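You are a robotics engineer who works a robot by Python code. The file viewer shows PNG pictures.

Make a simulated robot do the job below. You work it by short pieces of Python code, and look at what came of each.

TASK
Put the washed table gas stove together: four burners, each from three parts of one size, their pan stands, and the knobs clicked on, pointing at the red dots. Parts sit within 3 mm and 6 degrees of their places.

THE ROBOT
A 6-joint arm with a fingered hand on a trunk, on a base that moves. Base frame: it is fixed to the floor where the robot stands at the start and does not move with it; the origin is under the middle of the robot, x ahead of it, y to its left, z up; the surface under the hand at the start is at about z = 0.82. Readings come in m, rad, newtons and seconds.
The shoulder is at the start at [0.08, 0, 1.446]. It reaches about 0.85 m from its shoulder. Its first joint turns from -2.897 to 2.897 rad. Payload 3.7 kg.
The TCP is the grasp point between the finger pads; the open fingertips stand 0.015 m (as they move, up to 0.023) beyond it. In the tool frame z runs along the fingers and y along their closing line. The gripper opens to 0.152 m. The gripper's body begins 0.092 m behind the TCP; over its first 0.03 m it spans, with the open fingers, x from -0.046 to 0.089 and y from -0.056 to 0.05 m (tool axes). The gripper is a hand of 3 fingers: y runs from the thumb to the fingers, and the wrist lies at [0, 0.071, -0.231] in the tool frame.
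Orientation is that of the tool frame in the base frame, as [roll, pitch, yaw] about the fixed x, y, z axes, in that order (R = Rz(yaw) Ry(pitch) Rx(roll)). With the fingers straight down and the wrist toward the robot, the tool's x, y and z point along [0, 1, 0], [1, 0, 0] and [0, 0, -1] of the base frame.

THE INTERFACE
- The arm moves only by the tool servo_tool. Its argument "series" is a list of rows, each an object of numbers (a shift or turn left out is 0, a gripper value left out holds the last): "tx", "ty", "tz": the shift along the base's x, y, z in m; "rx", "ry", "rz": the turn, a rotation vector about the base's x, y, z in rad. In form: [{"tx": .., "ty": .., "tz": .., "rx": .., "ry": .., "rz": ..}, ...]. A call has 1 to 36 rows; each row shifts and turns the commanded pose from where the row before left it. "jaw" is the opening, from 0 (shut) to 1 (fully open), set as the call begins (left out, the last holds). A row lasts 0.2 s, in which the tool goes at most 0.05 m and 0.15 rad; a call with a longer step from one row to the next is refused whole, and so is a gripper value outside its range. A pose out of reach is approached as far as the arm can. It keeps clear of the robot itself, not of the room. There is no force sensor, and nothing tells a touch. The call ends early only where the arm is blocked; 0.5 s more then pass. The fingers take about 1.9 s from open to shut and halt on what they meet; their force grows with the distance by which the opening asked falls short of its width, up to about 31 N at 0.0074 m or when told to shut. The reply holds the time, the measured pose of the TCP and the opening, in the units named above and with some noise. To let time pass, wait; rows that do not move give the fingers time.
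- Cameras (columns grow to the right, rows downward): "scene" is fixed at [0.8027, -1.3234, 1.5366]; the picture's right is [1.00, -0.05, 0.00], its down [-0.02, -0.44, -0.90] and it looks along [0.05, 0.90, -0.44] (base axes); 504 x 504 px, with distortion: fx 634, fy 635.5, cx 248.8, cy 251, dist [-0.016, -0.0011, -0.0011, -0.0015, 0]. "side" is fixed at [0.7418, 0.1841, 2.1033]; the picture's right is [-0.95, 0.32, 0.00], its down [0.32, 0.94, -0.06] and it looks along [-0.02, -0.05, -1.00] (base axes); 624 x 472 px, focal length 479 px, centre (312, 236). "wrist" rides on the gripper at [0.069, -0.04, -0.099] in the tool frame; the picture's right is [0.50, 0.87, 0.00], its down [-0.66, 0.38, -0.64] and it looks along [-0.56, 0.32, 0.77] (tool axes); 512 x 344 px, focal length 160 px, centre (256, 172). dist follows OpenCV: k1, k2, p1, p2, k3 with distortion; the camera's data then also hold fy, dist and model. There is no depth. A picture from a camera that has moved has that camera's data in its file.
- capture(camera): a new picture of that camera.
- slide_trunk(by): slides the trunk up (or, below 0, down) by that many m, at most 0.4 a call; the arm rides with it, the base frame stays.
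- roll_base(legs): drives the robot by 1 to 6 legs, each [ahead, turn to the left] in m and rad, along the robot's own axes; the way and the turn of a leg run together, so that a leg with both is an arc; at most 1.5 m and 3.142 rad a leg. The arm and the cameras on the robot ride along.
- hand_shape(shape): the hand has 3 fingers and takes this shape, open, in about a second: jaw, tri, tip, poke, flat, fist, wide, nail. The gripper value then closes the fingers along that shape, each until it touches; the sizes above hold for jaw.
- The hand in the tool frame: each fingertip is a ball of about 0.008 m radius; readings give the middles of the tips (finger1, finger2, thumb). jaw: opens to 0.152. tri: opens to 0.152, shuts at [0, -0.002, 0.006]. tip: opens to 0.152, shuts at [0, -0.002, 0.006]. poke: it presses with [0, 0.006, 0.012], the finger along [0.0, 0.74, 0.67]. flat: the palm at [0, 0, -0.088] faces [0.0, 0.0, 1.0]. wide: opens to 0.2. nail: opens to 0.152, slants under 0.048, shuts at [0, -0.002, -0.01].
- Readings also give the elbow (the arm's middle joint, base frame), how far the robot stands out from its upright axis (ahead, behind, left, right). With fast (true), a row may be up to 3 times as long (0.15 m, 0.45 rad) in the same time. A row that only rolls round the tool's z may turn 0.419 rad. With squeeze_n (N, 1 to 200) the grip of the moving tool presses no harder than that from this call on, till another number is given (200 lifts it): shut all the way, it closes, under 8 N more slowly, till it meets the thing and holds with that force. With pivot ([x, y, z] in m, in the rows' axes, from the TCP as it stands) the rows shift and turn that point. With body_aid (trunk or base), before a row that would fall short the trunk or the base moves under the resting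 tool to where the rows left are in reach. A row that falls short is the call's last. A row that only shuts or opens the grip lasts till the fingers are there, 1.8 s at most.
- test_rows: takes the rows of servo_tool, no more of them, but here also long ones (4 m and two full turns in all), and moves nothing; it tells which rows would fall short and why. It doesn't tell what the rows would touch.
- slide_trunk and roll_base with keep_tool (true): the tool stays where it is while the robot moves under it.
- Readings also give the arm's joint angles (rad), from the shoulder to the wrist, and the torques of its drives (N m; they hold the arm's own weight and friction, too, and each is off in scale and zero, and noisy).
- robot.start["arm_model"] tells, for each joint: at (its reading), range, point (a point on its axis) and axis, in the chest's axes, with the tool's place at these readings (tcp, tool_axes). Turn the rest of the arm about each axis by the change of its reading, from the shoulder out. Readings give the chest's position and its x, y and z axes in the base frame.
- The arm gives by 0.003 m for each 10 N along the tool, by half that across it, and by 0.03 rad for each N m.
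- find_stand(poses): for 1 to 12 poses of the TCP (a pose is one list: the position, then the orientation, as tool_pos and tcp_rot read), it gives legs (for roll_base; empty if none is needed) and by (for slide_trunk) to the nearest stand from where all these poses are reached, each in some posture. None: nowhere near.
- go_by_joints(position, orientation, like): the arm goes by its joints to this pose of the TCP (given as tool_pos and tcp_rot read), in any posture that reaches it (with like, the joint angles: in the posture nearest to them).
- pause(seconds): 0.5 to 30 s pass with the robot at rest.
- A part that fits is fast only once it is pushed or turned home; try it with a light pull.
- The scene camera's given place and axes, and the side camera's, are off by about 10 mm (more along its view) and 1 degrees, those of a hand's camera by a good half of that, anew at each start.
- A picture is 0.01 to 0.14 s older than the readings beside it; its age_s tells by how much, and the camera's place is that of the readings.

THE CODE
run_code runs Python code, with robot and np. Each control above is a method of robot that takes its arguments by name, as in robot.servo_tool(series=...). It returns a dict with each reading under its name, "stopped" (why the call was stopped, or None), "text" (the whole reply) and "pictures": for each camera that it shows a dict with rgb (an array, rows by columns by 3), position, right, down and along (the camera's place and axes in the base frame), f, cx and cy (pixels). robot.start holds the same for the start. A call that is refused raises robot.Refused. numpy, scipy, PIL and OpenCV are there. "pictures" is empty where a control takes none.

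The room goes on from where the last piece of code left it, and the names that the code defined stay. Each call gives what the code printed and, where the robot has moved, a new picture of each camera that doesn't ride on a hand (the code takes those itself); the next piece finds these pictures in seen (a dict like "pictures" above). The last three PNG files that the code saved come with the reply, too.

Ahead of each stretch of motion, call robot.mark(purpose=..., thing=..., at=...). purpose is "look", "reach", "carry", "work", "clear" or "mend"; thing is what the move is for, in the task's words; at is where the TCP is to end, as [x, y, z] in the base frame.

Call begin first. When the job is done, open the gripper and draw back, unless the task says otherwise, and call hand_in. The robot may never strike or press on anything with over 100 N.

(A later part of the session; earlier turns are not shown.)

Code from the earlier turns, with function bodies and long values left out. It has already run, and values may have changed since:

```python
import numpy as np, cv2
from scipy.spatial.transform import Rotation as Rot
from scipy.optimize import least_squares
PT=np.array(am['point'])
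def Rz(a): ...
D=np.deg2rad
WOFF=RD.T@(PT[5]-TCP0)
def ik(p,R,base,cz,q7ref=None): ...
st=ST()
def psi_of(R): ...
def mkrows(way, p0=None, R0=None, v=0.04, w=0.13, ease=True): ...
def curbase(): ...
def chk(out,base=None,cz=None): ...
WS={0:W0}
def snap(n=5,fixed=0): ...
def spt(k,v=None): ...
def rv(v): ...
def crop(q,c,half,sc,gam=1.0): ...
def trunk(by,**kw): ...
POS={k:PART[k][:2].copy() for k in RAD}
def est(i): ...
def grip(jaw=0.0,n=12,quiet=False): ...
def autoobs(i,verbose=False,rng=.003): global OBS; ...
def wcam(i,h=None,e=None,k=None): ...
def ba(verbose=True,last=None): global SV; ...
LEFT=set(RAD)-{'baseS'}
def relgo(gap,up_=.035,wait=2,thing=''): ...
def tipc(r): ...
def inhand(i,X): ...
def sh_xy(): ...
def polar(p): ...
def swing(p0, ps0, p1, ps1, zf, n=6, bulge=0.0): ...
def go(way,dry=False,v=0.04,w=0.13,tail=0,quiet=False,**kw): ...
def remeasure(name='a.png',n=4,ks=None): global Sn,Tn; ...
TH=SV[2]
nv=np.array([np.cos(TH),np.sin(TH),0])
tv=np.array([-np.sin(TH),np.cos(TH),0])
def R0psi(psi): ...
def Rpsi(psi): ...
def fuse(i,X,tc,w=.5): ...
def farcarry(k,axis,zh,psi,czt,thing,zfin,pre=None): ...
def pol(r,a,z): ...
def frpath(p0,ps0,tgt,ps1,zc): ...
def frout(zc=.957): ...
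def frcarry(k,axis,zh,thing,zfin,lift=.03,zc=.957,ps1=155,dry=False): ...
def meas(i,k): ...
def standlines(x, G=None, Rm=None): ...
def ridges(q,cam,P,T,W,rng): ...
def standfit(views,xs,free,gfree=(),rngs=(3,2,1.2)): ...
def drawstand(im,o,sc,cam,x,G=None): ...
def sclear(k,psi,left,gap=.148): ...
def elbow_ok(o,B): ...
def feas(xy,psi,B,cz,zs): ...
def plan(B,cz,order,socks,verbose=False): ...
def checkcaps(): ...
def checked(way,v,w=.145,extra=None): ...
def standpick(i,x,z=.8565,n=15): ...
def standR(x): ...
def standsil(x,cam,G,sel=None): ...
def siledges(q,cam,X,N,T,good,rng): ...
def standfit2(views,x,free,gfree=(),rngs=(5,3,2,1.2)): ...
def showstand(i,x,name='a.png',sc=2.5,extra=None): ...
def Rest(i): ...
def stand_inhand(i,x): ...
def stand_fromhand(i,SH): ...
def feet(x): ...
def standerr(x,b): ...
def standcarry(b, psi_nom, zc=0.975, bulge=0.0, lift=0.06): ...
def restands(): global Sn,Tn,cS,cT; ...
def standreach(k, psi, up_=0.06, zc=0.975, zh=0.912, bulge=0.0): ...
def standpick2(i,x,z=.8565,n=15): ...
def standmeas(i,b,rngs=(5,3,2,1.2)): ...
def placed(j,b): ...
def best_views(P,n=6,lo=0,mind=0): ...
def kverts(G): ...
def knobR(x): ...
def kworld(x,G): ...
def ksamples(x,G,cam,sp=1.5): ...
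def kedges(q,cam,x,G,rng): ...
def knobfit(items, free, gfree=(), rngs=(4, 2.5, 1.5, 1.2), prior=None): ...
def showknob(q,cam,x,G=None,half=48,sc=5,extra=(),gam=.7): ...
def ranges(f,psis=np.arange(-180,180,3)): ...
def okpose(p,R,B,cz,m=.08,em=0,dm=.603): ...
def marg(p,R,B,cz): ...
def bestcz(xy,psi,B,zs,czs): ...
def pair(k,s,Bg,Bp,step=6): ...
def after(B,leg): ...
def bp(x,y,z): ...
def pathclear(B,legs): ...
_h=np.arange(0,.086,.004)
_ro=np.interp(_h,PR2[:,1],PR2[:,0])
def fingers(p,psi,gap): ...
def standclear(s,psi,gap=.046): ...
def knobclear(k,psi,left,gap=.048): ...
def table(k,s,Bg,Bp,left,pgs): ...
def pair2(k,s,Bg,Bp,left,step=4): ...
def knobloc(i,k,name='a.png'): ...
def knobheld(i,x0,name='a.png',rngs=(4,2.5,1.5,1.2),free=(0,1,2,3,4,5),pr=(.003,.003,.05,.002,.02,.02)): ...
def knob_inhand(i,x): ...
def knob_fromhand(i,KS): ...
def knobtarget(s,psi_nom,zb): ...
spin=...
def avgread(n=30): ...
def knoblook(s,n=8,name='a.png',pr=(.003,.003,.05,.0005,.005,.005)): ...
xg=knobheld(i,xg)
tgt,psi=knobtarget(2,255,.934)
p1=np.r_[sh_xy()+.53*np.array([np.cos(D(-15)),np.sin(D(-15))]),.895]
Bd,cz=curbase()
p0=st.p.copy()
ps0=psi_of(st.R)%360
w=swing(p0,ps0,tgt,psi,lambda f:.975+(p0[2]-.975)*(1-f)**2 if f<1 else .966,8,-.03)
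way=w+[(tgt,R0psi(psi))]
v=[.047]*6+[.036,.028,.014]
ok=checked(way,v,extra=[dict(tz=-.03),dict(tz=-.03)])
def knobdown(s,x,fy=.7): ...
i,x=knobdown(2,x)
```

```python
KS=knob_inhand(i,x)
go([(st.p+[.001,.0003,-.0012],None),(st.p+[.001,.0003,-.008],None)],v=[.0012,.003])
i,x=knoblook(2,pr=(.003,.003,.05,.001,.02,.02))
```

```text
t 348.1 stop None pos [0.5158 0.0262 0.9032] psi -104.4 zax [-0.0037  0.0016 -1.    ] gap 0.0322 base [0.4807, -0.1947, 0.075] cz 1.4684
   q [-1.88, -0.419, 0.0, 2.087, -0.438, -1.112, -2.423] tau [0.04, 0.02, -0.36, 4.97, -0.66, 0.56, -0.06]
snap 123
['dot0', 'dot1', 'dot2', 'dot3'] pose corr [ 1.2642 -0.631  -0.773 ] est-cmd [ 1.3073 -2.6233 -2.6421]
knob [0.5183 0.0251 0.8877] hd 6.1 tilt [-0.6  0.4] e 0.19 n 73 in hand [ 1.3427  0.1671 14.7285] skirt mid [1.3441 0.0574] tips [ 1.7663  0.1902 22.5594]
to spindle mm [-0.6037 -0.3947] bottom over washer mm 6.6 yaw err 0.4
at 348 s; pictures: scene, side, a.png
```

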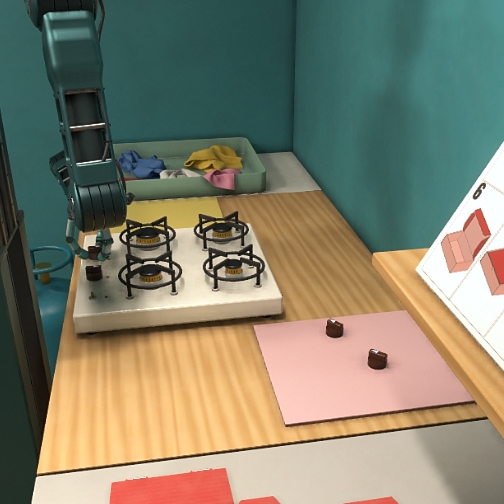

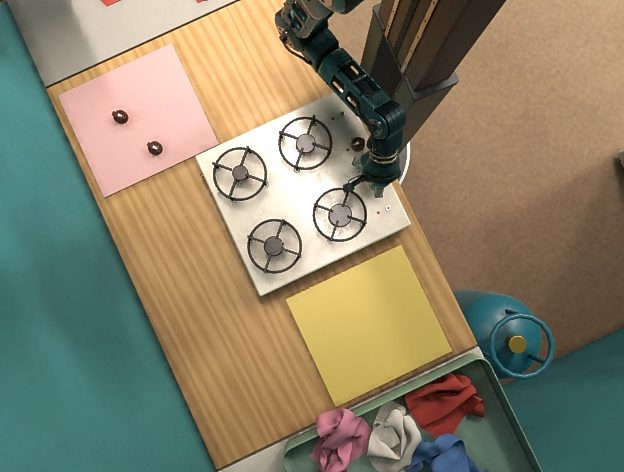

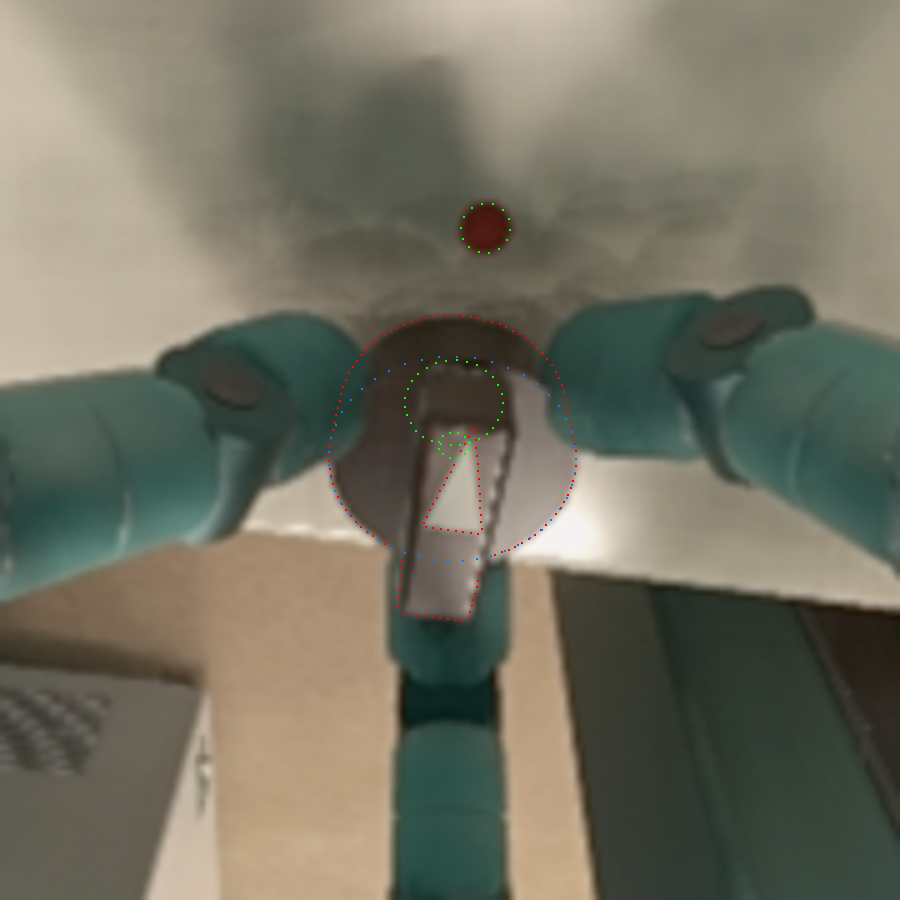

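```python
def knobpress(s,x,over=.0048,dxy=(0,0)):
    global KS
    dz=-(x[3]-spt('wa%d'%s)[2])-over
    robot.mark(purpose='work',thing='knob',at=[float(st.p[0]),float(st.p[1]),float(st.p[2]+dz+over)])
    go([(st.p+[dxy[0],dxy[1],dz],None)],v=.003)
    return knoblook(s,pr=(.003,.003,.05,.002,.02,.02))
def knobpull(s,xp,up_=.0105):
    robot.mark(purpose='work',thing='knob',at=[float(st.p[0]),float(st.p[1]),float(st.p[2]+up_)])
    go([(st.p+[0,0,up_],None)],v=.003,jaw=0.0,squeeze_n=3)
    i=snap(8,0);autoobs(i,False,.004);ba(False);print('est',est(i),'est-cmd',(est(i)-st.p)*1000)
    x=knobheld(i,xp,None,(3,2,1.2),pr=(.003,.003,.05,.003,.02,.02));print('knob rose mm %.1f'%((x[3]-xp[3])*1000))
    showknob(WS[i],wcam(i),x,None,90,5,extra=spin(s)).save('b.png');return i,x
KS=knob_inhand(i,x);i,xp=knobpress(2,x,dxy=(-.0004,-.0003))
```

```text
t 349.6 stop None pos [0.5169 0.0256 0.8959] psi -104.4 zax [-0.002   0.0083 -1.    ] gap 0.033 base [0.4807, -0.1947, 0.075] cz 1.4681
   q [-1.881, -0.419, 0.0, 2.059, -0.447, -1.086, -2.407] tau [0.54, 0.07, -0.37, 2.77, -0.43, 0.68, 0.06]
snap 124
['dot0', 'dot2', 'dot3'] pose corr [-0.2716 -0.228  -0.3653] est-cmd [ 1.2715 -2.5203  1.8997]
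knob [0.5138 0.0252 0.8764] hd 6.3 tilt [ 3.3 -0. ] e 0.16 n 53 in hand [-2.6194  1.0111 19.1499] skirt mid [-2.5276  1.4555] tips [ 2.0447  0.5728 22.3758]
to spindle mm [ 3.8694 -0.4698] bottom over washer mm -4.7 yaw err 0.2
at 350 s; pictures: scene, side, a.png
```

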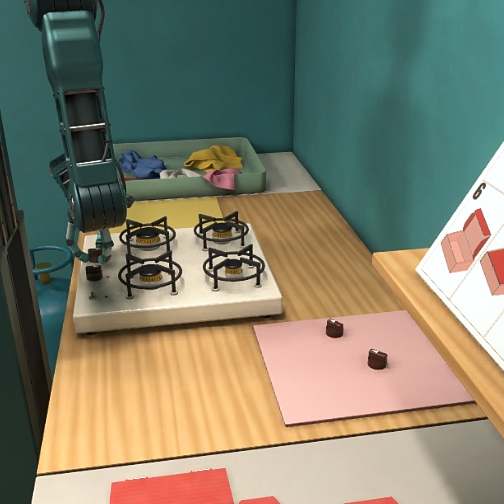

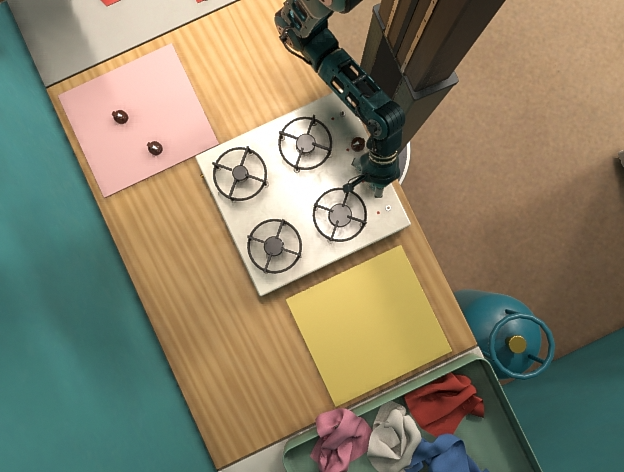

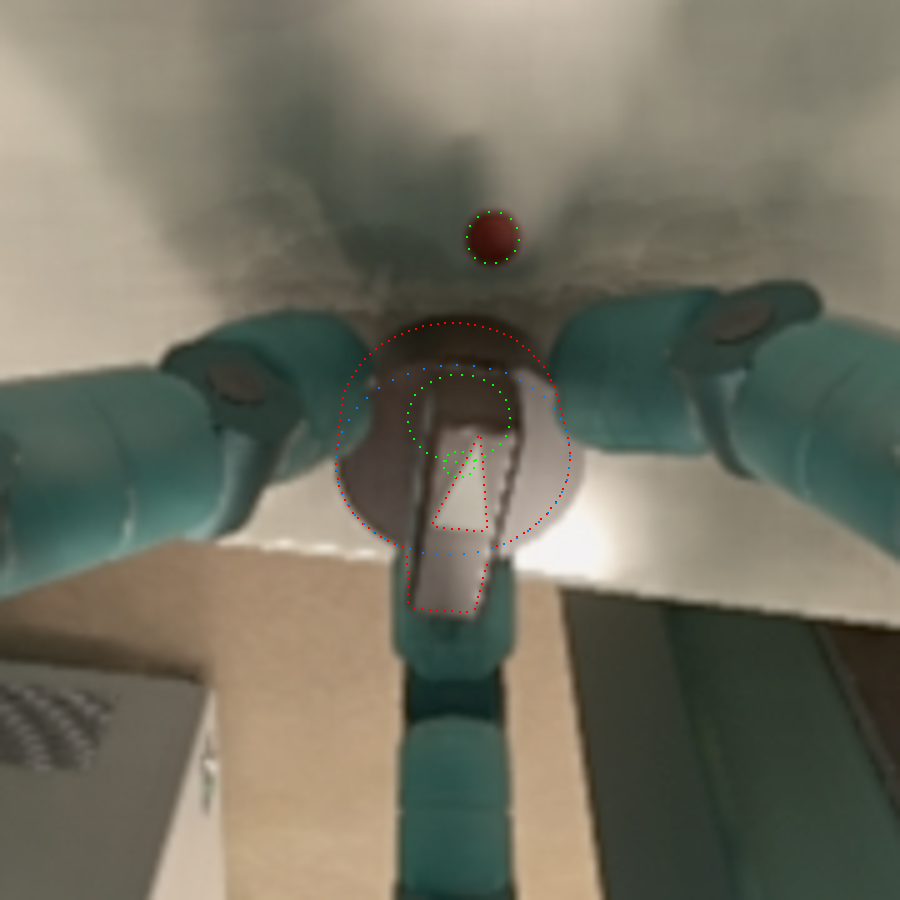

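```python
def onaxis(i,s,z0=.8815,rngs=(2,1.5,1.2)):
    (x,),G,e,n=knobfit([(np.r_[spt('wa%d'%s)[:2],TH,z0],[(WS[i],wcam(i))])],(2,3),(),rngs);print('on axis: z %.4f hd %.1f e %.2f n %d'%(x[3],np.degrees(x[2]),e,n));return x
xp=onaxis(i,2);showknob(WS[i],wcam(i),xp,None,90,5,extra=spin(2)).save('a.png')
i,x=knobpull(2,xp);x=onaxis(i,2);showknob(WS[i],wcam(i),x,None,90,5,extra=spin(2)).save('b.png')
```

```text
on axis: z 0.8817 hd 5.6 e 0.29 n 44
t 351.1 stop None pos [0.5165 0.0252 0.901 ] psi -104.4 zax [-0.0037  0.0016 -1.    ] gap 0.033 base [0.4807, -0.1947, 0.075] cz 1.4678
   q [-1.881, -0.419, 0.0, 2.08, -0.44, -1.107, -2.417] tau [0.15, 1.56, -0.02, 5.54, -0.78, 0.47, -0.11]
snap 125
est [0.5168 0.0253 0.9003] est-cmd [ 1.4767 -2.6187 -3.8177]
knob [0.5143 0.0247 0.8772] hd 6.6 tilt [2.1 0.7] e 0.15 n 52 in hand [-2.2684  1.1657 23.1119] skirt mid [-2.1159  1.4591] tips [ 1.5588  1.3096 23.9742]
knob rose mm -4.4
on axis: z 0.8815 hd 6.6 e 0.20 n 49
at 351 s; pictures: scene, side, a.png, b.png
```

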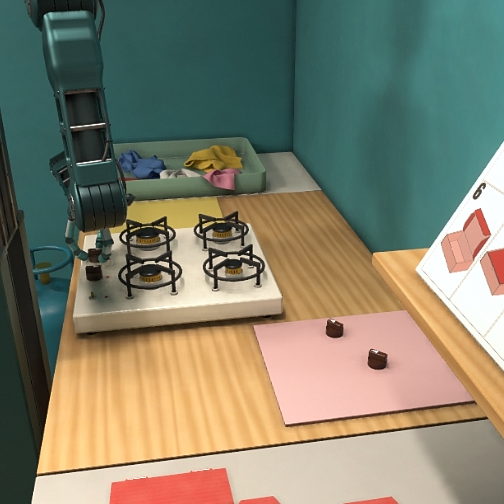

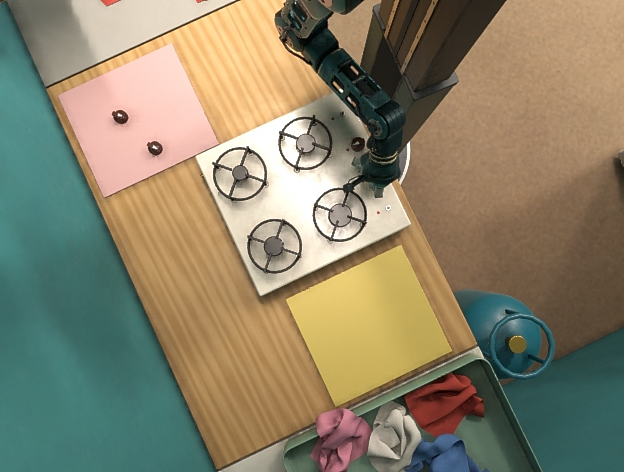

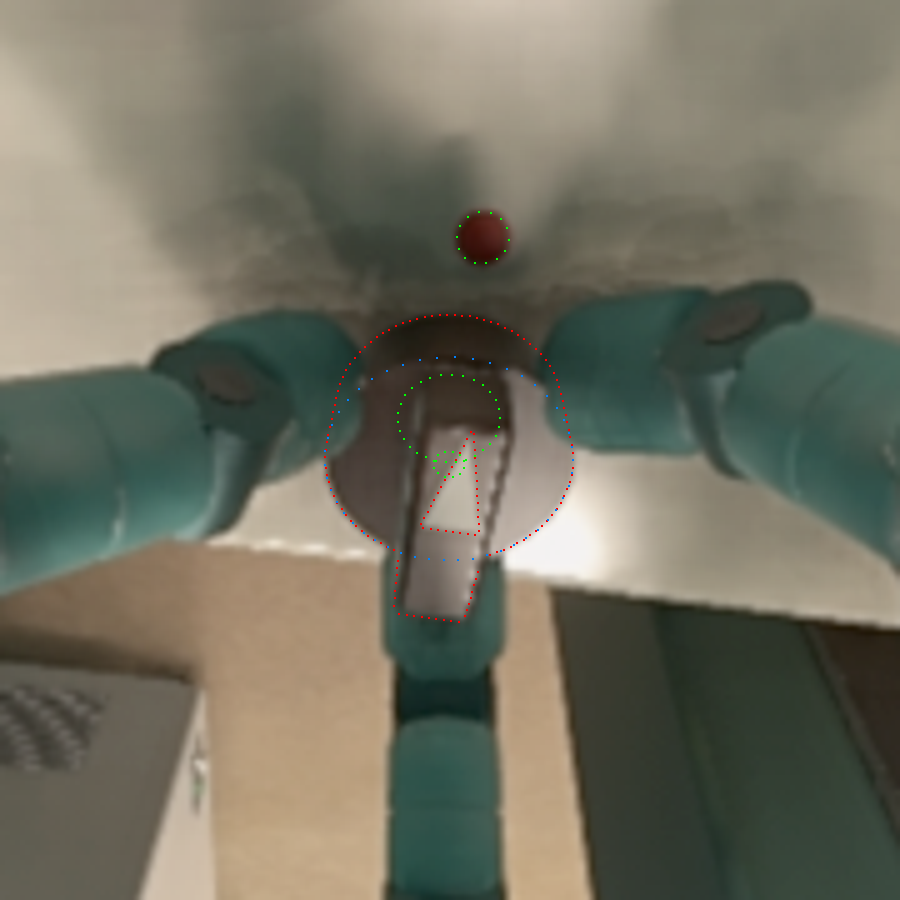

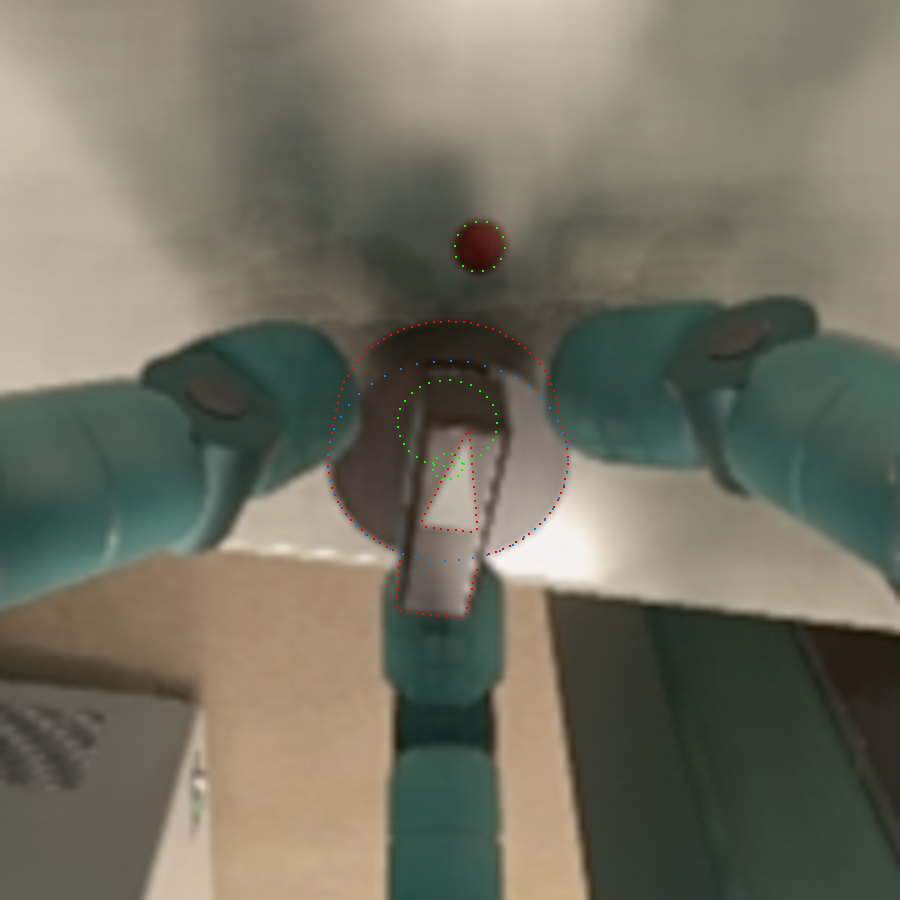

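```python
relgo(.045,.05,wait=1,thing='knob')
j=snap(8,0);print(autoobs(j,False,.004));ba(False);x=onaxis(j,2);showknob(WS[j],wcam(j),x,None,90,5,extra=spin(2)).save('a.png')
out=remeasure('b.png',6)
Bd,cz=curbase()
def Rtilt(psi,deg,az): return rv(np.array([-np.sin(D(az)),np.cos(D(az)),0])*-D(deg))@R0psi(psi)
def crossway(p0,ps0,p1,ps1,zf,tmax,n=12,bulge=0.0,rp=1.0,pp=1.0):
    r0,a0=polar(p0);r1,a1=polar(p1);w=[]
    for f in np.linspace(0,1,n+1)[1:]:
        r=r0+(r1-r0)*f**rp+bulge*4*f*(1-f);a=a0+(a1-a0)*f;ps=ps0+(ps1-ps0)*f**pp
        w.append((np.r_[sh_xy()+r*np.array([np.cos(D(a)),np.sin(D(a))]),zf(f)],Rtilt(ps,tmax*np.sin(np.pi*f)**1.5 if f<1 else 0,a)))
    return w
p0=np.r_[POS['knobB'],.843+.13];p1=np.r_[spt('wa3')[:2],.966]
for tm in (0,15,25,35):
  for pp in (1,.7):
    w=crossway(p0,118,p1,-18,lambda f:.975+.0*f,tm,pp=pp);o_=mkrows(w,p0,R0psi(118),v=.047,w=.145)[1];print(tm,pp,chk(o_),round(min(elbow_ok(ik(p,R,Bd,cz),Bd) for p,R in o_),3) if 'UN' not in chk(o_) else '')
```

```text
t 353.4 stop None pos [0.5176 0.0241 0.9524] psi -104.4 zax [-0.0035  0.0025 -1.    ] gap 0.0469 base [0.4807, -0.1947, 0.075] cz 1.4678
   q [-1.883, -0.412, 0.0, 2.272, -0.41, -1.288, -2.503] tau [0.51, 0.91, -0.08, 4.34, -0.57, 0.41, -0.03]
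snap 126
['dot0', 'dot1', 'dot2', 'dot3']
on axis: z 0.8812 hd 6.9 e 0.20 n 91
knobB [ 1.0969 -0.352 ] moved mm [-0.1 -0.5] 0.5
knobD [ 1.0353 -0.2412] moved mm [ 0.  -0.4] 0.4
0 1 n=21 minmargin -0.39 elbowz 1.126 maxdq 0.30 dmax 0.585 0.066
0 0.7 n=22 minmargin -0.35 elbowz 1.126 maxdq 0.26 dmax 0.601 0.066
15 1 n=21 minmargin -0.32 elbowz 1.126 maxdq 0.28 dmax 0.577 0.066
15 0.7 n=22 minmargin -0.28 elbowz 1.126 maxdq 0.24 dmax 0.583 0.066
25 1 n=22 minmargin -0.22 elbowz 1.126 maxdq 0.25 dmax 0.577 0.066
25 0.7 n=22 minmargin -0.18 elbowz 1.126 maxdq 0.23 dmax 0.578 0.066
35 1 n=23 minmargin -0.10 elbowz 1.126 maxdq 0.22 dmax 0.577 0.066
35 0.7 n=22 minmargin -0.04 elbowz 1.126 maxdq 0.24 dmax 0.577 0.066
at 353 s; pictures: scene, side, a.png, b.png
```

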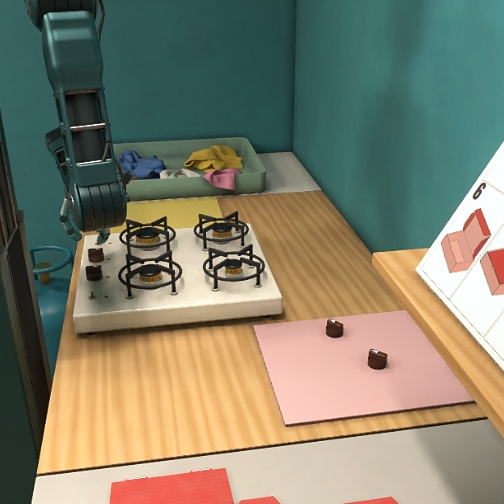

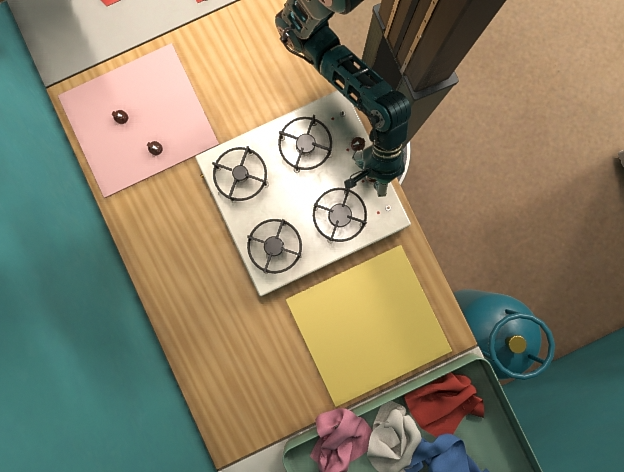

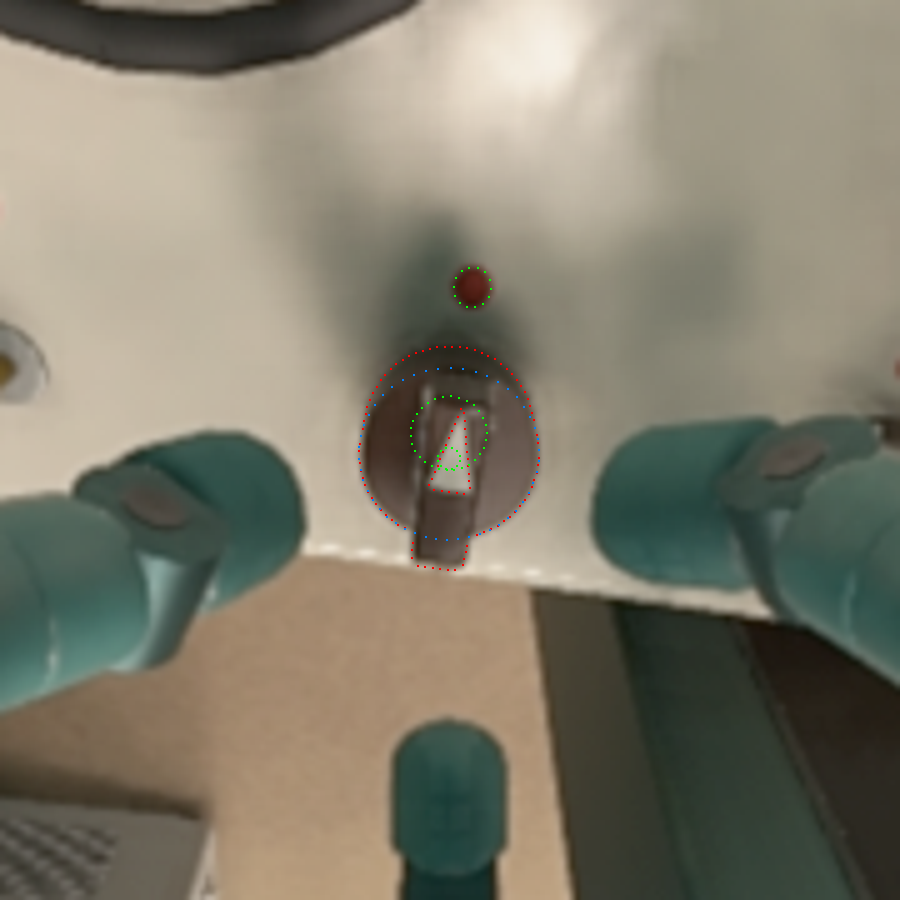

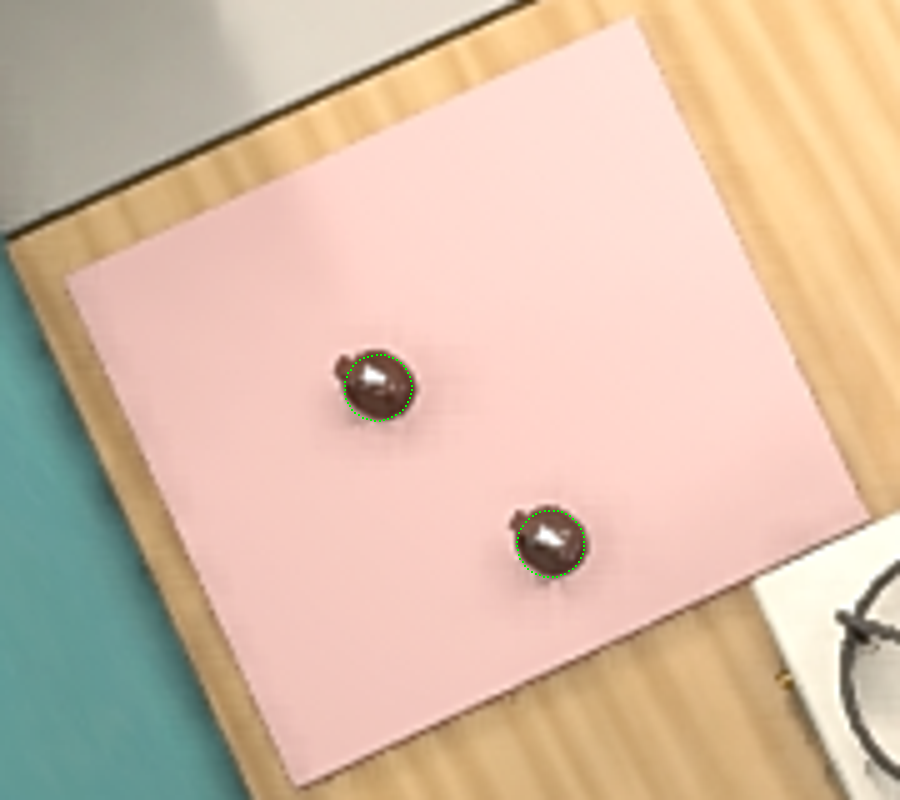

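```python
def crossway(p0,ps0,p1,ps1,zf,tmax,n=14,bulge=0.0,pp=1.0,ap=1.0,tp=1.0):
    r0,a0=polar(p0);r1,a1=polar(p1);w=[]
    for f in np.linspace(0,1,n+1)[1:]:
        r=r0+(r1-r0)*f+bulge*np.sin(np.pi*f)**2;a=a0+(a1-a0)*(f+(ap-1)*f*(1-f));ps=ps0+(ps1-ps0)*(f+(pp-1)*f*(1-f))
        g=f+(tp-1)*f*(1-f)
        w.append((np.r_[sh_xy()+r*np.array([np.cos(D(a)),np.sin(D(a))]),zf(f)],Rtilt(ps,tmax*np.sin(np.pi*g)**2 if f<1 else 0,a)))
    return w
def searchcross(p0,ps0,p1,ps1,zf,B,cz,mm=.13):
    res=[]
    for tm in (15,22,30,38):
      for bu in (0,.04,.08,.12,.16):
        for pp in (.7,1,1.3):
          for tp in (.7,1,1.3):
            w=crossway(p0,ps0,p1,ps1,zf,tm,bulge=bu,pp=pp,tp=tp);o=[ik(p,R,B,cz) for p,R in w]
            if any(v is None for v in o): continue
            m=min(v['mar'] for v in o);d=max(v['d'] for v in o);e=min(elbow_ok(v,B) for v in o)
            if m>mm and d<.596 and e>.01:
                L=sum(max(np.linalg.norm(b[0]-a[0])/.047,np.linalg.norm(Rot.from_matrix(b[1]@a[1].T).as_rotvec())/.145) for a,b in zip([(p0,R0psi(ps0))]+w[:-1],w))
                res.append((round(L+tm*.03,1),tm,bu,pp,tp,round(m,2),round(d,3),round(e,3)))
    return sorted(res)
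zf=lambda f:.975+.012*np.sin(np.pi*f) if f<1 else .966
res=searchcross(p0,118,p1,-18,zf,Bd,cz)
for r_ in res[:8]: print([float(v) for v in r_])
for ps in (112,118,124):
    print(ps,int(knobclear('knobB',ps,['knobD'])*1000),int(standclear(3,ps-136,.045)*1000),[(c_,round(ik(np.r_[POS['knobB'],.843],R0psi(ps),Bd,c_)['d'],3)) for c_ in (1.33,1.35)])
```

```text
112 77 13 [(1.33, np.float64(0.579)), (1.35, np.float64(0.588))]
118 82 19 [(1.33, np.float64(0.574)), (1.35, np.float64(0.583))]
124 78 26 [(1.33, np.float64(0.569)), (1.35, np.float64(0.578))]
at 353 s; pictures: none, as the robot has not moved
```

```python
for r_ in (.45,.5,.55,.6,.65):
    print(r_,[(t_,(lambda o:o and (round(o['q'][5],2),round(o['d'],2)))(ik(np.r_[sh_xy()+r_*np.array([np.cos(.7),np.sin(.7)]),.98],Rtilt(40,t_,40),Bd,cz))) for t_ in (0,15,30,45)])
def optcross(p0,ps0,p1,ps1,B,cz,zmin=.978,n=12,mm=.16,dmax=.59,init=None):
    from scipy.optimize import minimize
    r0,a0=polar(p0);r1,a1=polar(p1);F=np.linspace(0,1,n+1)[1:-1];sh=sh_xy()
    Bs=np.stack([np.sin(np.pi*F*k) for k in (1,2,3)],1)
    def way(y):
        c=Bs@y.reshape(3,6);w=[]
        for f,(dr,da,dz,dp,t1,t2) in zip(F,c):
            r=r0+(r1-r0)*f+dr*.1;a=a0+(a1-a0)*f+da*20;ps=ps0+(ps1-ps0)*f+dp*20;z=p0[2]+(p1[2]-p0[2])*f+dz*.05
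            u=np.array([np.cos(D(a)),np.sin(D(a)),0]);w.append((np.r_[sh+r*u[:2],z],rv(np.cross(u,[0,0,1.])*t1*.4+u*t2*.4)@R0psi(ps)))
        return w+[(np.array(p1),R0psi(ps1))]
    def res(y):
        w=way(y);r=[];prev=(p0,R0psi(ps0))
        for j,(p,R) in enumerate(w):
            r+=list((p-prev[0])/.047)+list(Rot.from_matrix(R@prev[1].T).as_rotvec()/.145);prev=(p,R)
            if j==len(w)-1: break
            Rb=Rz(B[2]);W=Rb.T@(p+R@WOFF-np.array([B[0],B[1],cz]))-PT[1];d=np.linalg.norm(W);o=ik(p,R,B,cz)
            r+=[max(0,d-dmax)*800,max(0,zmin-p[2])*400 if j>0 else 0]+([max(0,mm-o['mar'])*80,max(0,.02-elbow_ok(o,B))*300] if o else [10,0])
        return np.array(r)
    y0=np.zeros((3,6));y0[0,0]=.8;y0[0,4]=1.4;y0[0,2]=.3
    o=least_squares(res,y0.ravel() if init is None else init,max_nfev=60);return way(o.x),o.x
w,yx=optcross(p0,118,p1,-18,Bd,cz)
o_=mkrows(w,p0,R0psi(118),v=.047,w=.145)[1];print(chk(o_))
for p,R in w: o=ik(p,R,Bd,cz);print(np.round([p[:2]@nv[:2],p[:2]@tv[:2],p[2]],3),'tilt %.0f'%np.degrees(np.arccos(-R[2,2])),o['q'].round(2),round(o['d'],3))
```

```text
0.45 [(0, (np.float64(-2.28), np.float64(0.58))), (15, (np.float64(-2.27), np.float64(0.52))), (30, (np.float64(-2.11), np.float64(0.47))), (45, (np.float64(-1.84), np.float64(0.43)))]
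0.5 [(0, None), (15, (np.float64(-2.12), np.float64(0.57))), (30, (np.float64(-2.02), np.float64(0.51))), (45, (np.float64(-1.78), np.float64(0.47)))]
0.55 [(0, None), (15, None), (30, (np.float64(-1.88), np.float64(0.56))), (45, (np.float64(-1.7), np.float64(0.52)))]
0.6 [(0, None), (15, None), (30, (np.float64(-1.6), np.float64(0.6))), (45, (np.float64(-1.56), np.float64(0.56)))]
0.65 [(0, None), (15, None), (30, None), (45, (np.float64(-1.27), np.float64(0.6)))]
n=22 minmargin 0.15 elbowz 1.125 maxdq 0.30 dmax 0.577
[ 1.033 -0.406  0.979] tilt 9 [ 0.21  0.59  0.    1.16 -0.48 -1.43 -1.99] 0.545
[ 1.012 -0.342  0.983] tilt 18 [ 0.15  0.48  0.    1.38 -0.39 -1.64 -1.78] 0.512
[ 0.988 -0.279  0.983] tilt 26 [ 0.08  0.34  0.    1.59 -0.3  -1.78 -1.5 ] 0.476
[ 0.96  -0.216  0.981] tilt 35 [-0.03  0.19  0.    1.77 -0.2  -1.84 -1.16] 0.44
[ 0.924 -0.153  0.978] tilt 42 [-0.17  0.04  0.    1.92 -0.09 -1.85 -0.77] 0.409
[ 0.878 -0.096  0.978] tilt 46 [-0.37 -0.09  0.    2.03  0.02 -1.84 -0.34] 0.383
[ 0.822 -0.049  0.981] tilt 46 [-0.61 -0.17  0.    2.12  0.11 -1.84  0.12] 0.362
[ 0.761 -0.013  0.985] tilt 43 [-0.88 -0.21  0.    2.19  0.19 -1.85  0.61] 0.346
[0.699 0.013 0.988] tilt 36 [-1.11 -0.19  0.    2.22  0.27 -1.85  1.06] 0.338
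[0.639 0.033 0.986] tilt 27 [-1.27 -0.15  0.    2.21  0.39 -1.83  1.43] 0.341
[0.579 0.048 0.978] tilt 15 [-1.36 -0.1   0.    2.14  0.54 -1.78  1.74] 0.359
[0.517 0.056 0.966] tilt 0 [-1.44 -0.02  0.    2.    0.68 -1.72  2.03] 0.391
at 353 s; pictures: none, as the robot has not moved
```

```python
p0=st.p.copy();ps0=psi_of(st.R)%360;dz=cz-1.338;p1=np.r_[POS['knobB'],.886+dz]
way=swing(p0,ps0,p1,120,lambda f:p0[2]+.022*min(1,f*8)+(p1[2]-p0[2]-.022)*f**2,8,-.04);v=[.024,.036]+[.047]*6
ok=checked(way,v);print(min(elbow_ok(ik(p,R,Bd,cz),Bd) for p,R in mkrows(way,v=v)[1]))
assert ok
robot.mark(purpose='reach',thing='knob',at=[float(POS['knobB'][0]),float(POS['knobB'][1]),.843])
go(way,v=v,w=.145,jaw=.048/.152);trunk(float(-dz))
i=snap(6,0);x=knobloc(i,'knobB')
```

```text
n=21 minmargin 0.27 elbowz 1.125 maxdq 0.13 dmax 0.557 every row is in reach
0.05441262285272297
t 358.3 stop None pos [ 1.0977 -0.3561  1.0121] psi 120.0 zax [ 0.0048  0.0057 -1.    ] gap 0.0479 base [0.4807, -0.1947, 0.075] cz 1.4678
   q [0.283, 0.716, 0.0, 1.021, -0.518, -1.267, -2.264] tau [-0.52, 14.51, -0.68, 5.17, -0.86, 0.43, 0.05]
t 360.4 stop None pos [ 1.0981 -0.3558  0.8822] psi 120.1 zax [ 0.0053  0.0049 -1.    ] gap 0.0479 base [0.4807, -0.1947, 0.075] cz 1.3383
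   q [0.283, 0.716, 0.0, 1.026, -0.518, -1.271, -2.267] tau [0.53, 14.64, -0.18, 4.76, -0.78, 0.46, 0.1]
cmd est [ 1.0969 -0.3516  0.886 ]
snap 127
knobB [ 1.0957 -0.3522] vs fixed [-1.2301 -0.6169] heading 142.9 0.19 103 est-cmd [ 0.0012 -0.0042 -0.0038] tips [ 0.0001 -0.0012  0.032 ]
at 360 s; pictures: scene, side, a.png
```

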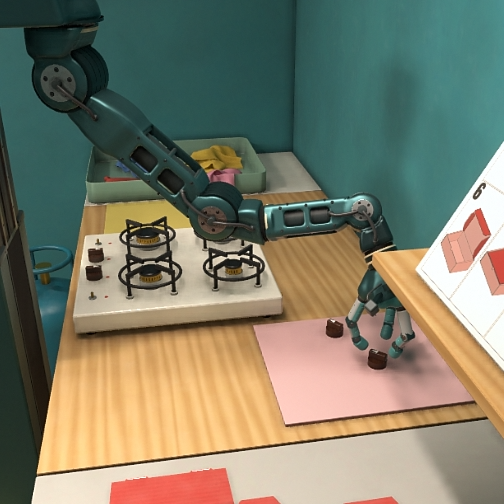

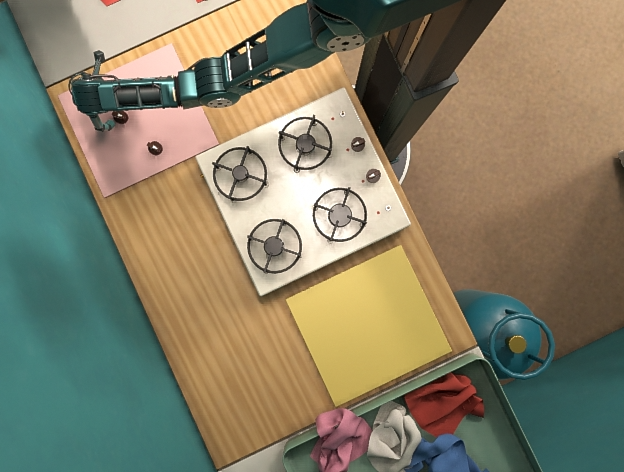

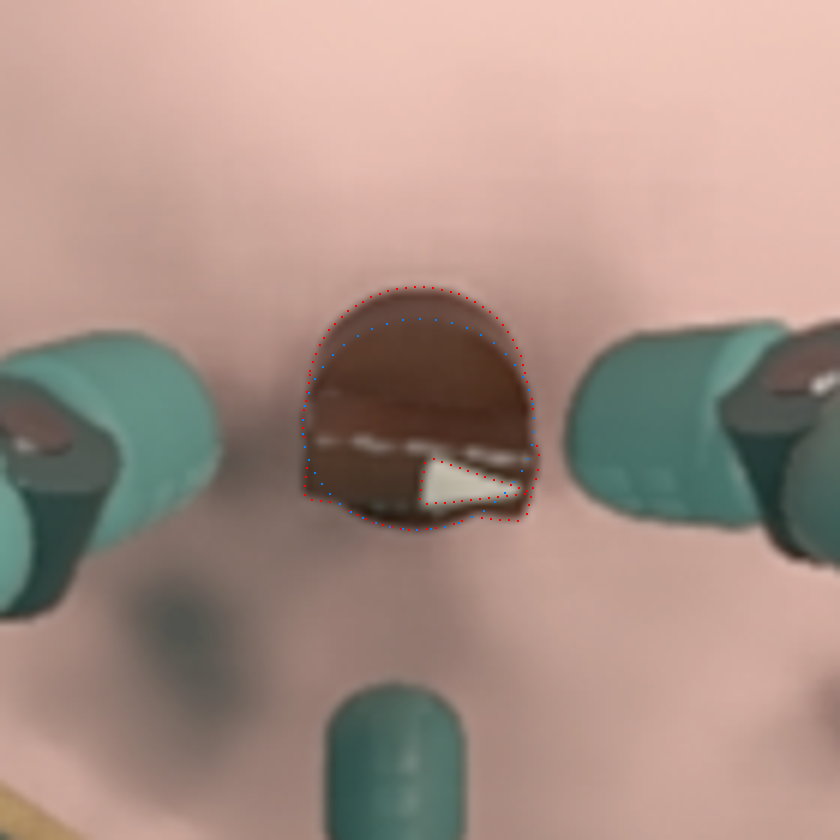

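```python
(x2,),G,e,n=knobfit([(x,[(WS[i],wcam(i))])],(0,1,2,3),(),(2,1.2));print(x2,e)
xy=(x[:2]+x2[:2])/2
def descend2(i,xy,z,n=18):
    e=est(i)-st.p;p1=np.r_[st.p[:2]+xy-est(i)[:2]+.35*e[:2],z]
    go([(p1+[0,0,.02],None),(p1,None)],v=[.02,.012]);grip(0,n,True)
    if tipc(st.r)[2]>.0235: grip(0,n+1,True)
    return snap(5,0)
i=descend2(i,xy,.8440,19)
print('est',est(i),'est-cmd',est(i)-st.p)
xg=knobheld(i,x)
```

```text
[ 1.0957 -0.3521  2.4907  0.8273  0.      0.    ] 0.20079977900291726
t 361.7 stop None pos [ 1.096  -0.3539  0.8435] psi 120.1 zax [ 0.0075  0.005  -1.    ] gap 0.0486 base [0.4807, -0.1947, 0.075] cz 1.3387
   q [0.279, 0.714, 0.0, 0.878, -0.55, -1.141, -2.18] tau [-0.06, 11.8, -0.56, 3.53, -0.45, 0.08, -0.05]
tips [[0.0243, 0.0131, 0.006], [-0.0225, 0.0127, 0.0061], [0.0009, -0.0251, 0.0068]] gap 0.0358
tips [[0.0203, 0.012, 0.0051], [-0.0194, 0.0116, 0.0049], [-0.0002, -0.0221, 0.0052]] gap 0.032
snap 128
est [ 1.0969 -0.3547  0.8432] est-cmd [ 0.0019 -0.0053 -0.0008]
knob [ 1.0964 -0.3553  0.8293] hd 142.4 tilt [-0.7 -0.2] e 0.19 n 76 in hand [ 0.8497 -0.2672 13.8897] skirt mid [ 0.7721 -0.1722] tips [ 0.5623  0.6537 22.7665]
at 363 s; pictures: scene, side, a.png
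```

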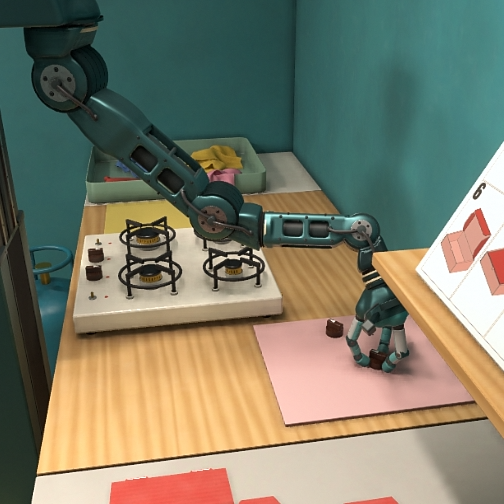

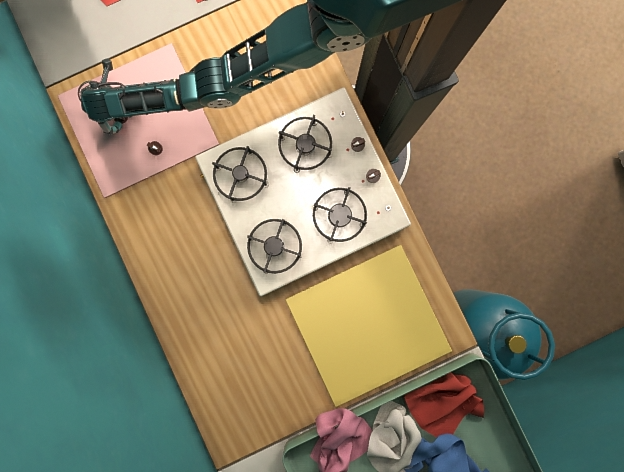

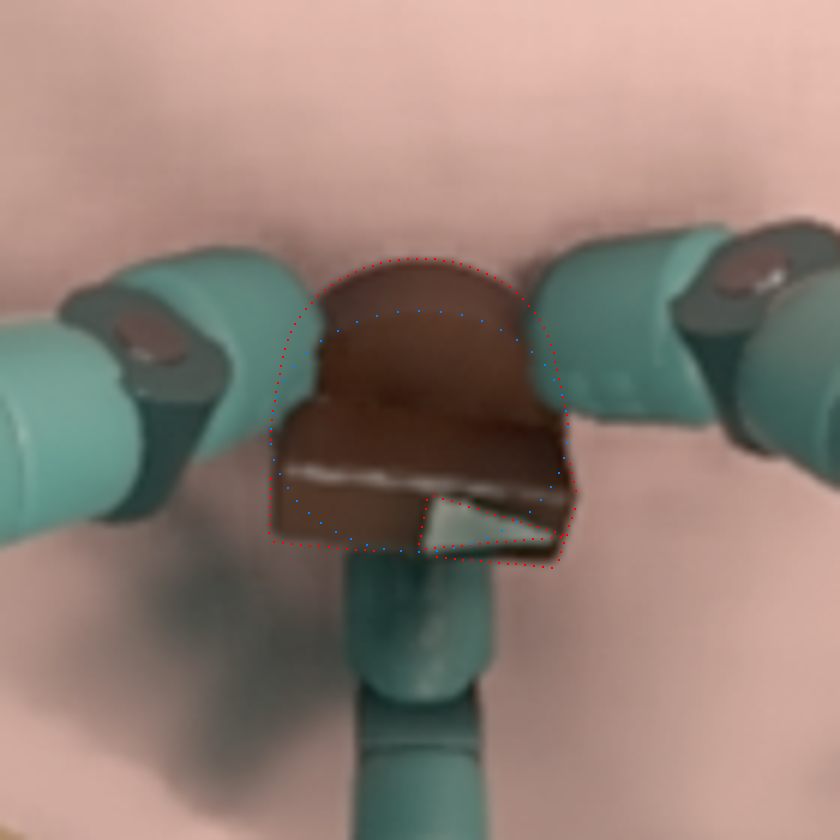

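```python
for j_,s_ in ((113,1),(114,1),(115,1),(116,1),(124,2),(125,2)):
    print(j_,(inhand(j_,np.r_[spt('wa%d'%s_)[:2],.89])[:2]-tipc(WS[j_]['r'])[:2])*1000)
KS=knob_inhand(i,xg);LEFT.discard('knobB');ig=i
tgt,psi=knobtarget(3,-16,.934);print(tgt,psi)
robot.mark(purpose='carry',thing='knob',at=[float(tgt[0]),float(tgt[1]),.897])
trunk(float(1.470-curbase()[1]));print(tipc(st.r));assert tipc(st.r)[2]>.0205
Bd,cz=curbase();p0=st.p.copy();ps0=psi_of(st.R)
w,yx=optcross(p0,ps0,np.r_[tgt[:2],.972],psi,Bd,cz,zmin=1.0,mm=.17)
way=w+[(tgt,R0psi(psi))];v=[.045]*11+[.032,.014]
ok=checked(way,v,w=.135,extra=[dict(tz=-.03),dict(tz=-.03)])
for p,R in w: o=ik(p,R,Bd,cz);print(np.round([p[:2]@nv[:2],p[:2]@tv[:2],p[2]],3),'tilt %.0f'%np.degrees(np.arccos(-R[2,2])),o['q'].round(2),round(o['d'],3),round(elbow_ok(o,Bd),3))
def handpts(gap=.032):
    P=[np.array([[0,0,.018]])]
    for a in (-90,30,150):
        u=np.array([np.cos(D(a)),np.sin(D(a)),0]);P.append((gap/2+.008+_ro+.011)[:,None]*u+np.c_[0*_h,0*_h,.006-_h])
    P.append(np.array([[x_,y_,z_] for x_ in(-.046,.095) for y_ in(-.06,.05) for z_ in(-.085,-.13)]));return np.concatenate(P)
print('lowest hand point',[round((handpts()@R.T+p)[:,2].min(),3) for p,R in w])
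```

```text
113 [-0.7367  0.8479]
114 [-0.6533  0.9049]
115 [-1.633   0.9661]
116 [-0.7113  0.7286]
124 [-0.8506 -0.1773]
125 [-0.5852 -0.9853]
[0.5077 0.1132 0.9479] -15.834061171864237
t 365.2 stop None pos [ 1.0966 -0.354   0.9719] psi 120.2 zax [ 0.0018  0.0029 -1.    ] gap 0.032 base [0.4807, -0.1947, 0.075] cz 1.4704
   q [0.279, 0.712, 0.0, 0.871, -0.553, -1.136, -2.176] tau [0.54, 14.17, -0.07, 5.17, -0.68, 0.29, -0.06]
cmd est [ 1.095  -0.3494  0.9754]
[0.0006 0.0007 0.0228]
n=26 minmargin 0.16 elbowz 1.127 maxdq 0.30 dmax 0.574 every row is in reach
[ 1.017 -0.409  0.994] tilt 11 [ 0.24  0.52  0.    1.33 -0.43 -1.46 -2.08] 0.52 0.256
[ 0.987 -0.351  1.007] tilt 21 [ 0.21  0.38  0.    1.61 -0.33 -1.67 -1.88] 0.472 0.218
[ 0.961 -0.293  1.009] tilt 30 [ 0.15  0.24  0.    1.82 -0.25 -1.8  -1.6 ] 0.431 0.177
[ 0.936 -0.232  1.005] tilt 38 [ 0.04  0.09  0.    1.96 -0.17 -1.84 -1.25] 0.399 0.129
[ 0.904 -0.168  1.   ] tilt 45 [-0.13 -0.05  0.    2.07 -0.08 -1.84 -0.83] 0.374 0.08
[ 0.859 -0.107  1.   ] tilt 49 [-0.36 -0.17  0.    2.17  0.   -1.83 -0.36] 0.351 0.04
[ 0.799 -0.056  1.007] tilt 49 [-0.66 -0.26  0.    2.27  0.09 -1.84  0.16] 0.327 0.02
[ 0.735 -0.022  1.017] tilt 46 [-0.97 -0.3   0.    2.35  0.15 -1.84  0.69] 0.306 0.024
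[0.673 0.    1.023] tilt 41 [-1.23 -0.28  0.    2.4   0.22 -1.84  1.16] 0.294 0.041
[0.619 0.018 1.018] tilt 31 [-1.37 -0.22  0.    2.37  0.34 -1.84  1.51] 0.301 0.054
[0.569 0.037 0.999] tilt 17 [-1.41 -0.13  0.    2.25  0.52 -1.81  1.78] 0.332 0.06
[0.517 0.055 0.972] tilt 0 [-1.44 -0.02  0.    2.    0.69 -1.75  2.01] 0.39 0.066
lowest hand point [np.float64(0.977), np.float64(0.99), np.float64(0.989), np.float64(0.98), np.float64(0.972), np.float64(0.969), np.float64(0.976), np.float64(0.989), np.float64(0.999), np.float64(0.999), np.float64(0.982), np.float64(0.954)]
at 365 s; pictures: scene, side
```

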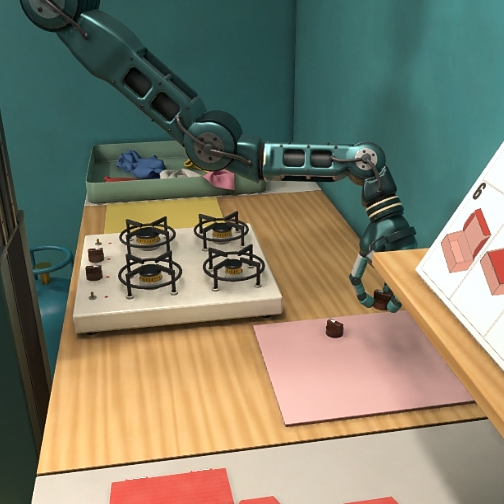

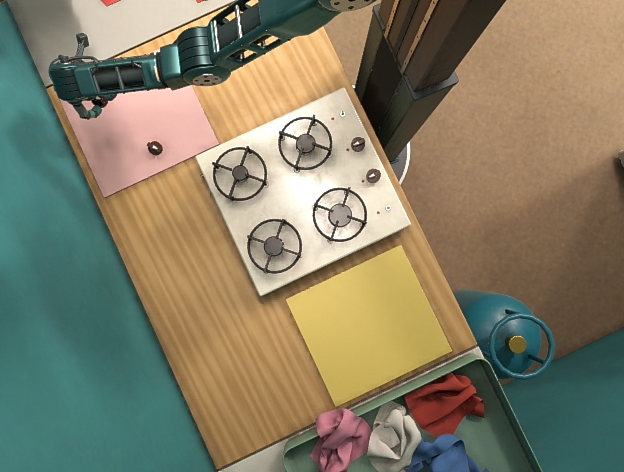

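```python
go(way,v=v,w=.135);i,x=knoblook(3,pr=(.003,.003,.05,.001,.01,.01));crop(WS[i],(256,172),(256,172),2,.8)[0].save('b.png')
```

```text
t 370.9 stop None pos [0.511  0.1115 0.9438] psi -15.7 zax [-0.0017 -0.0037 -1.    ] gap 0.0318 base [0.4807, -0.1947, 0.075] cz 1.4704
   q [-1.428, -0.037, 0.0, 1.92, 0.688, -1.684, 1.929] tau [0.62, 5.35, -0.78, 4.7, 0.38, 0.3, -0.08]
snap 129
[] pose corr [0. 0. 0.] est-cmd [ 3.3195 -1.7057 -4.0897]
knob [0.5113 0.1124 0.9294] hd 5.9 tilt [ 0.  -0.1] e 0.21 n 93 in hand [ 1.0129  0.0047 14.3761] skirt mid [ 0.9687 -0.0179] tips [ 0.4684  0.6003 22.7101]
to spindle mm [-3.6003  1.6754] bottom over washer mm 48.3 yaw err 0.6
at 371 s; pictures: scene, side, a.png, b.png
```

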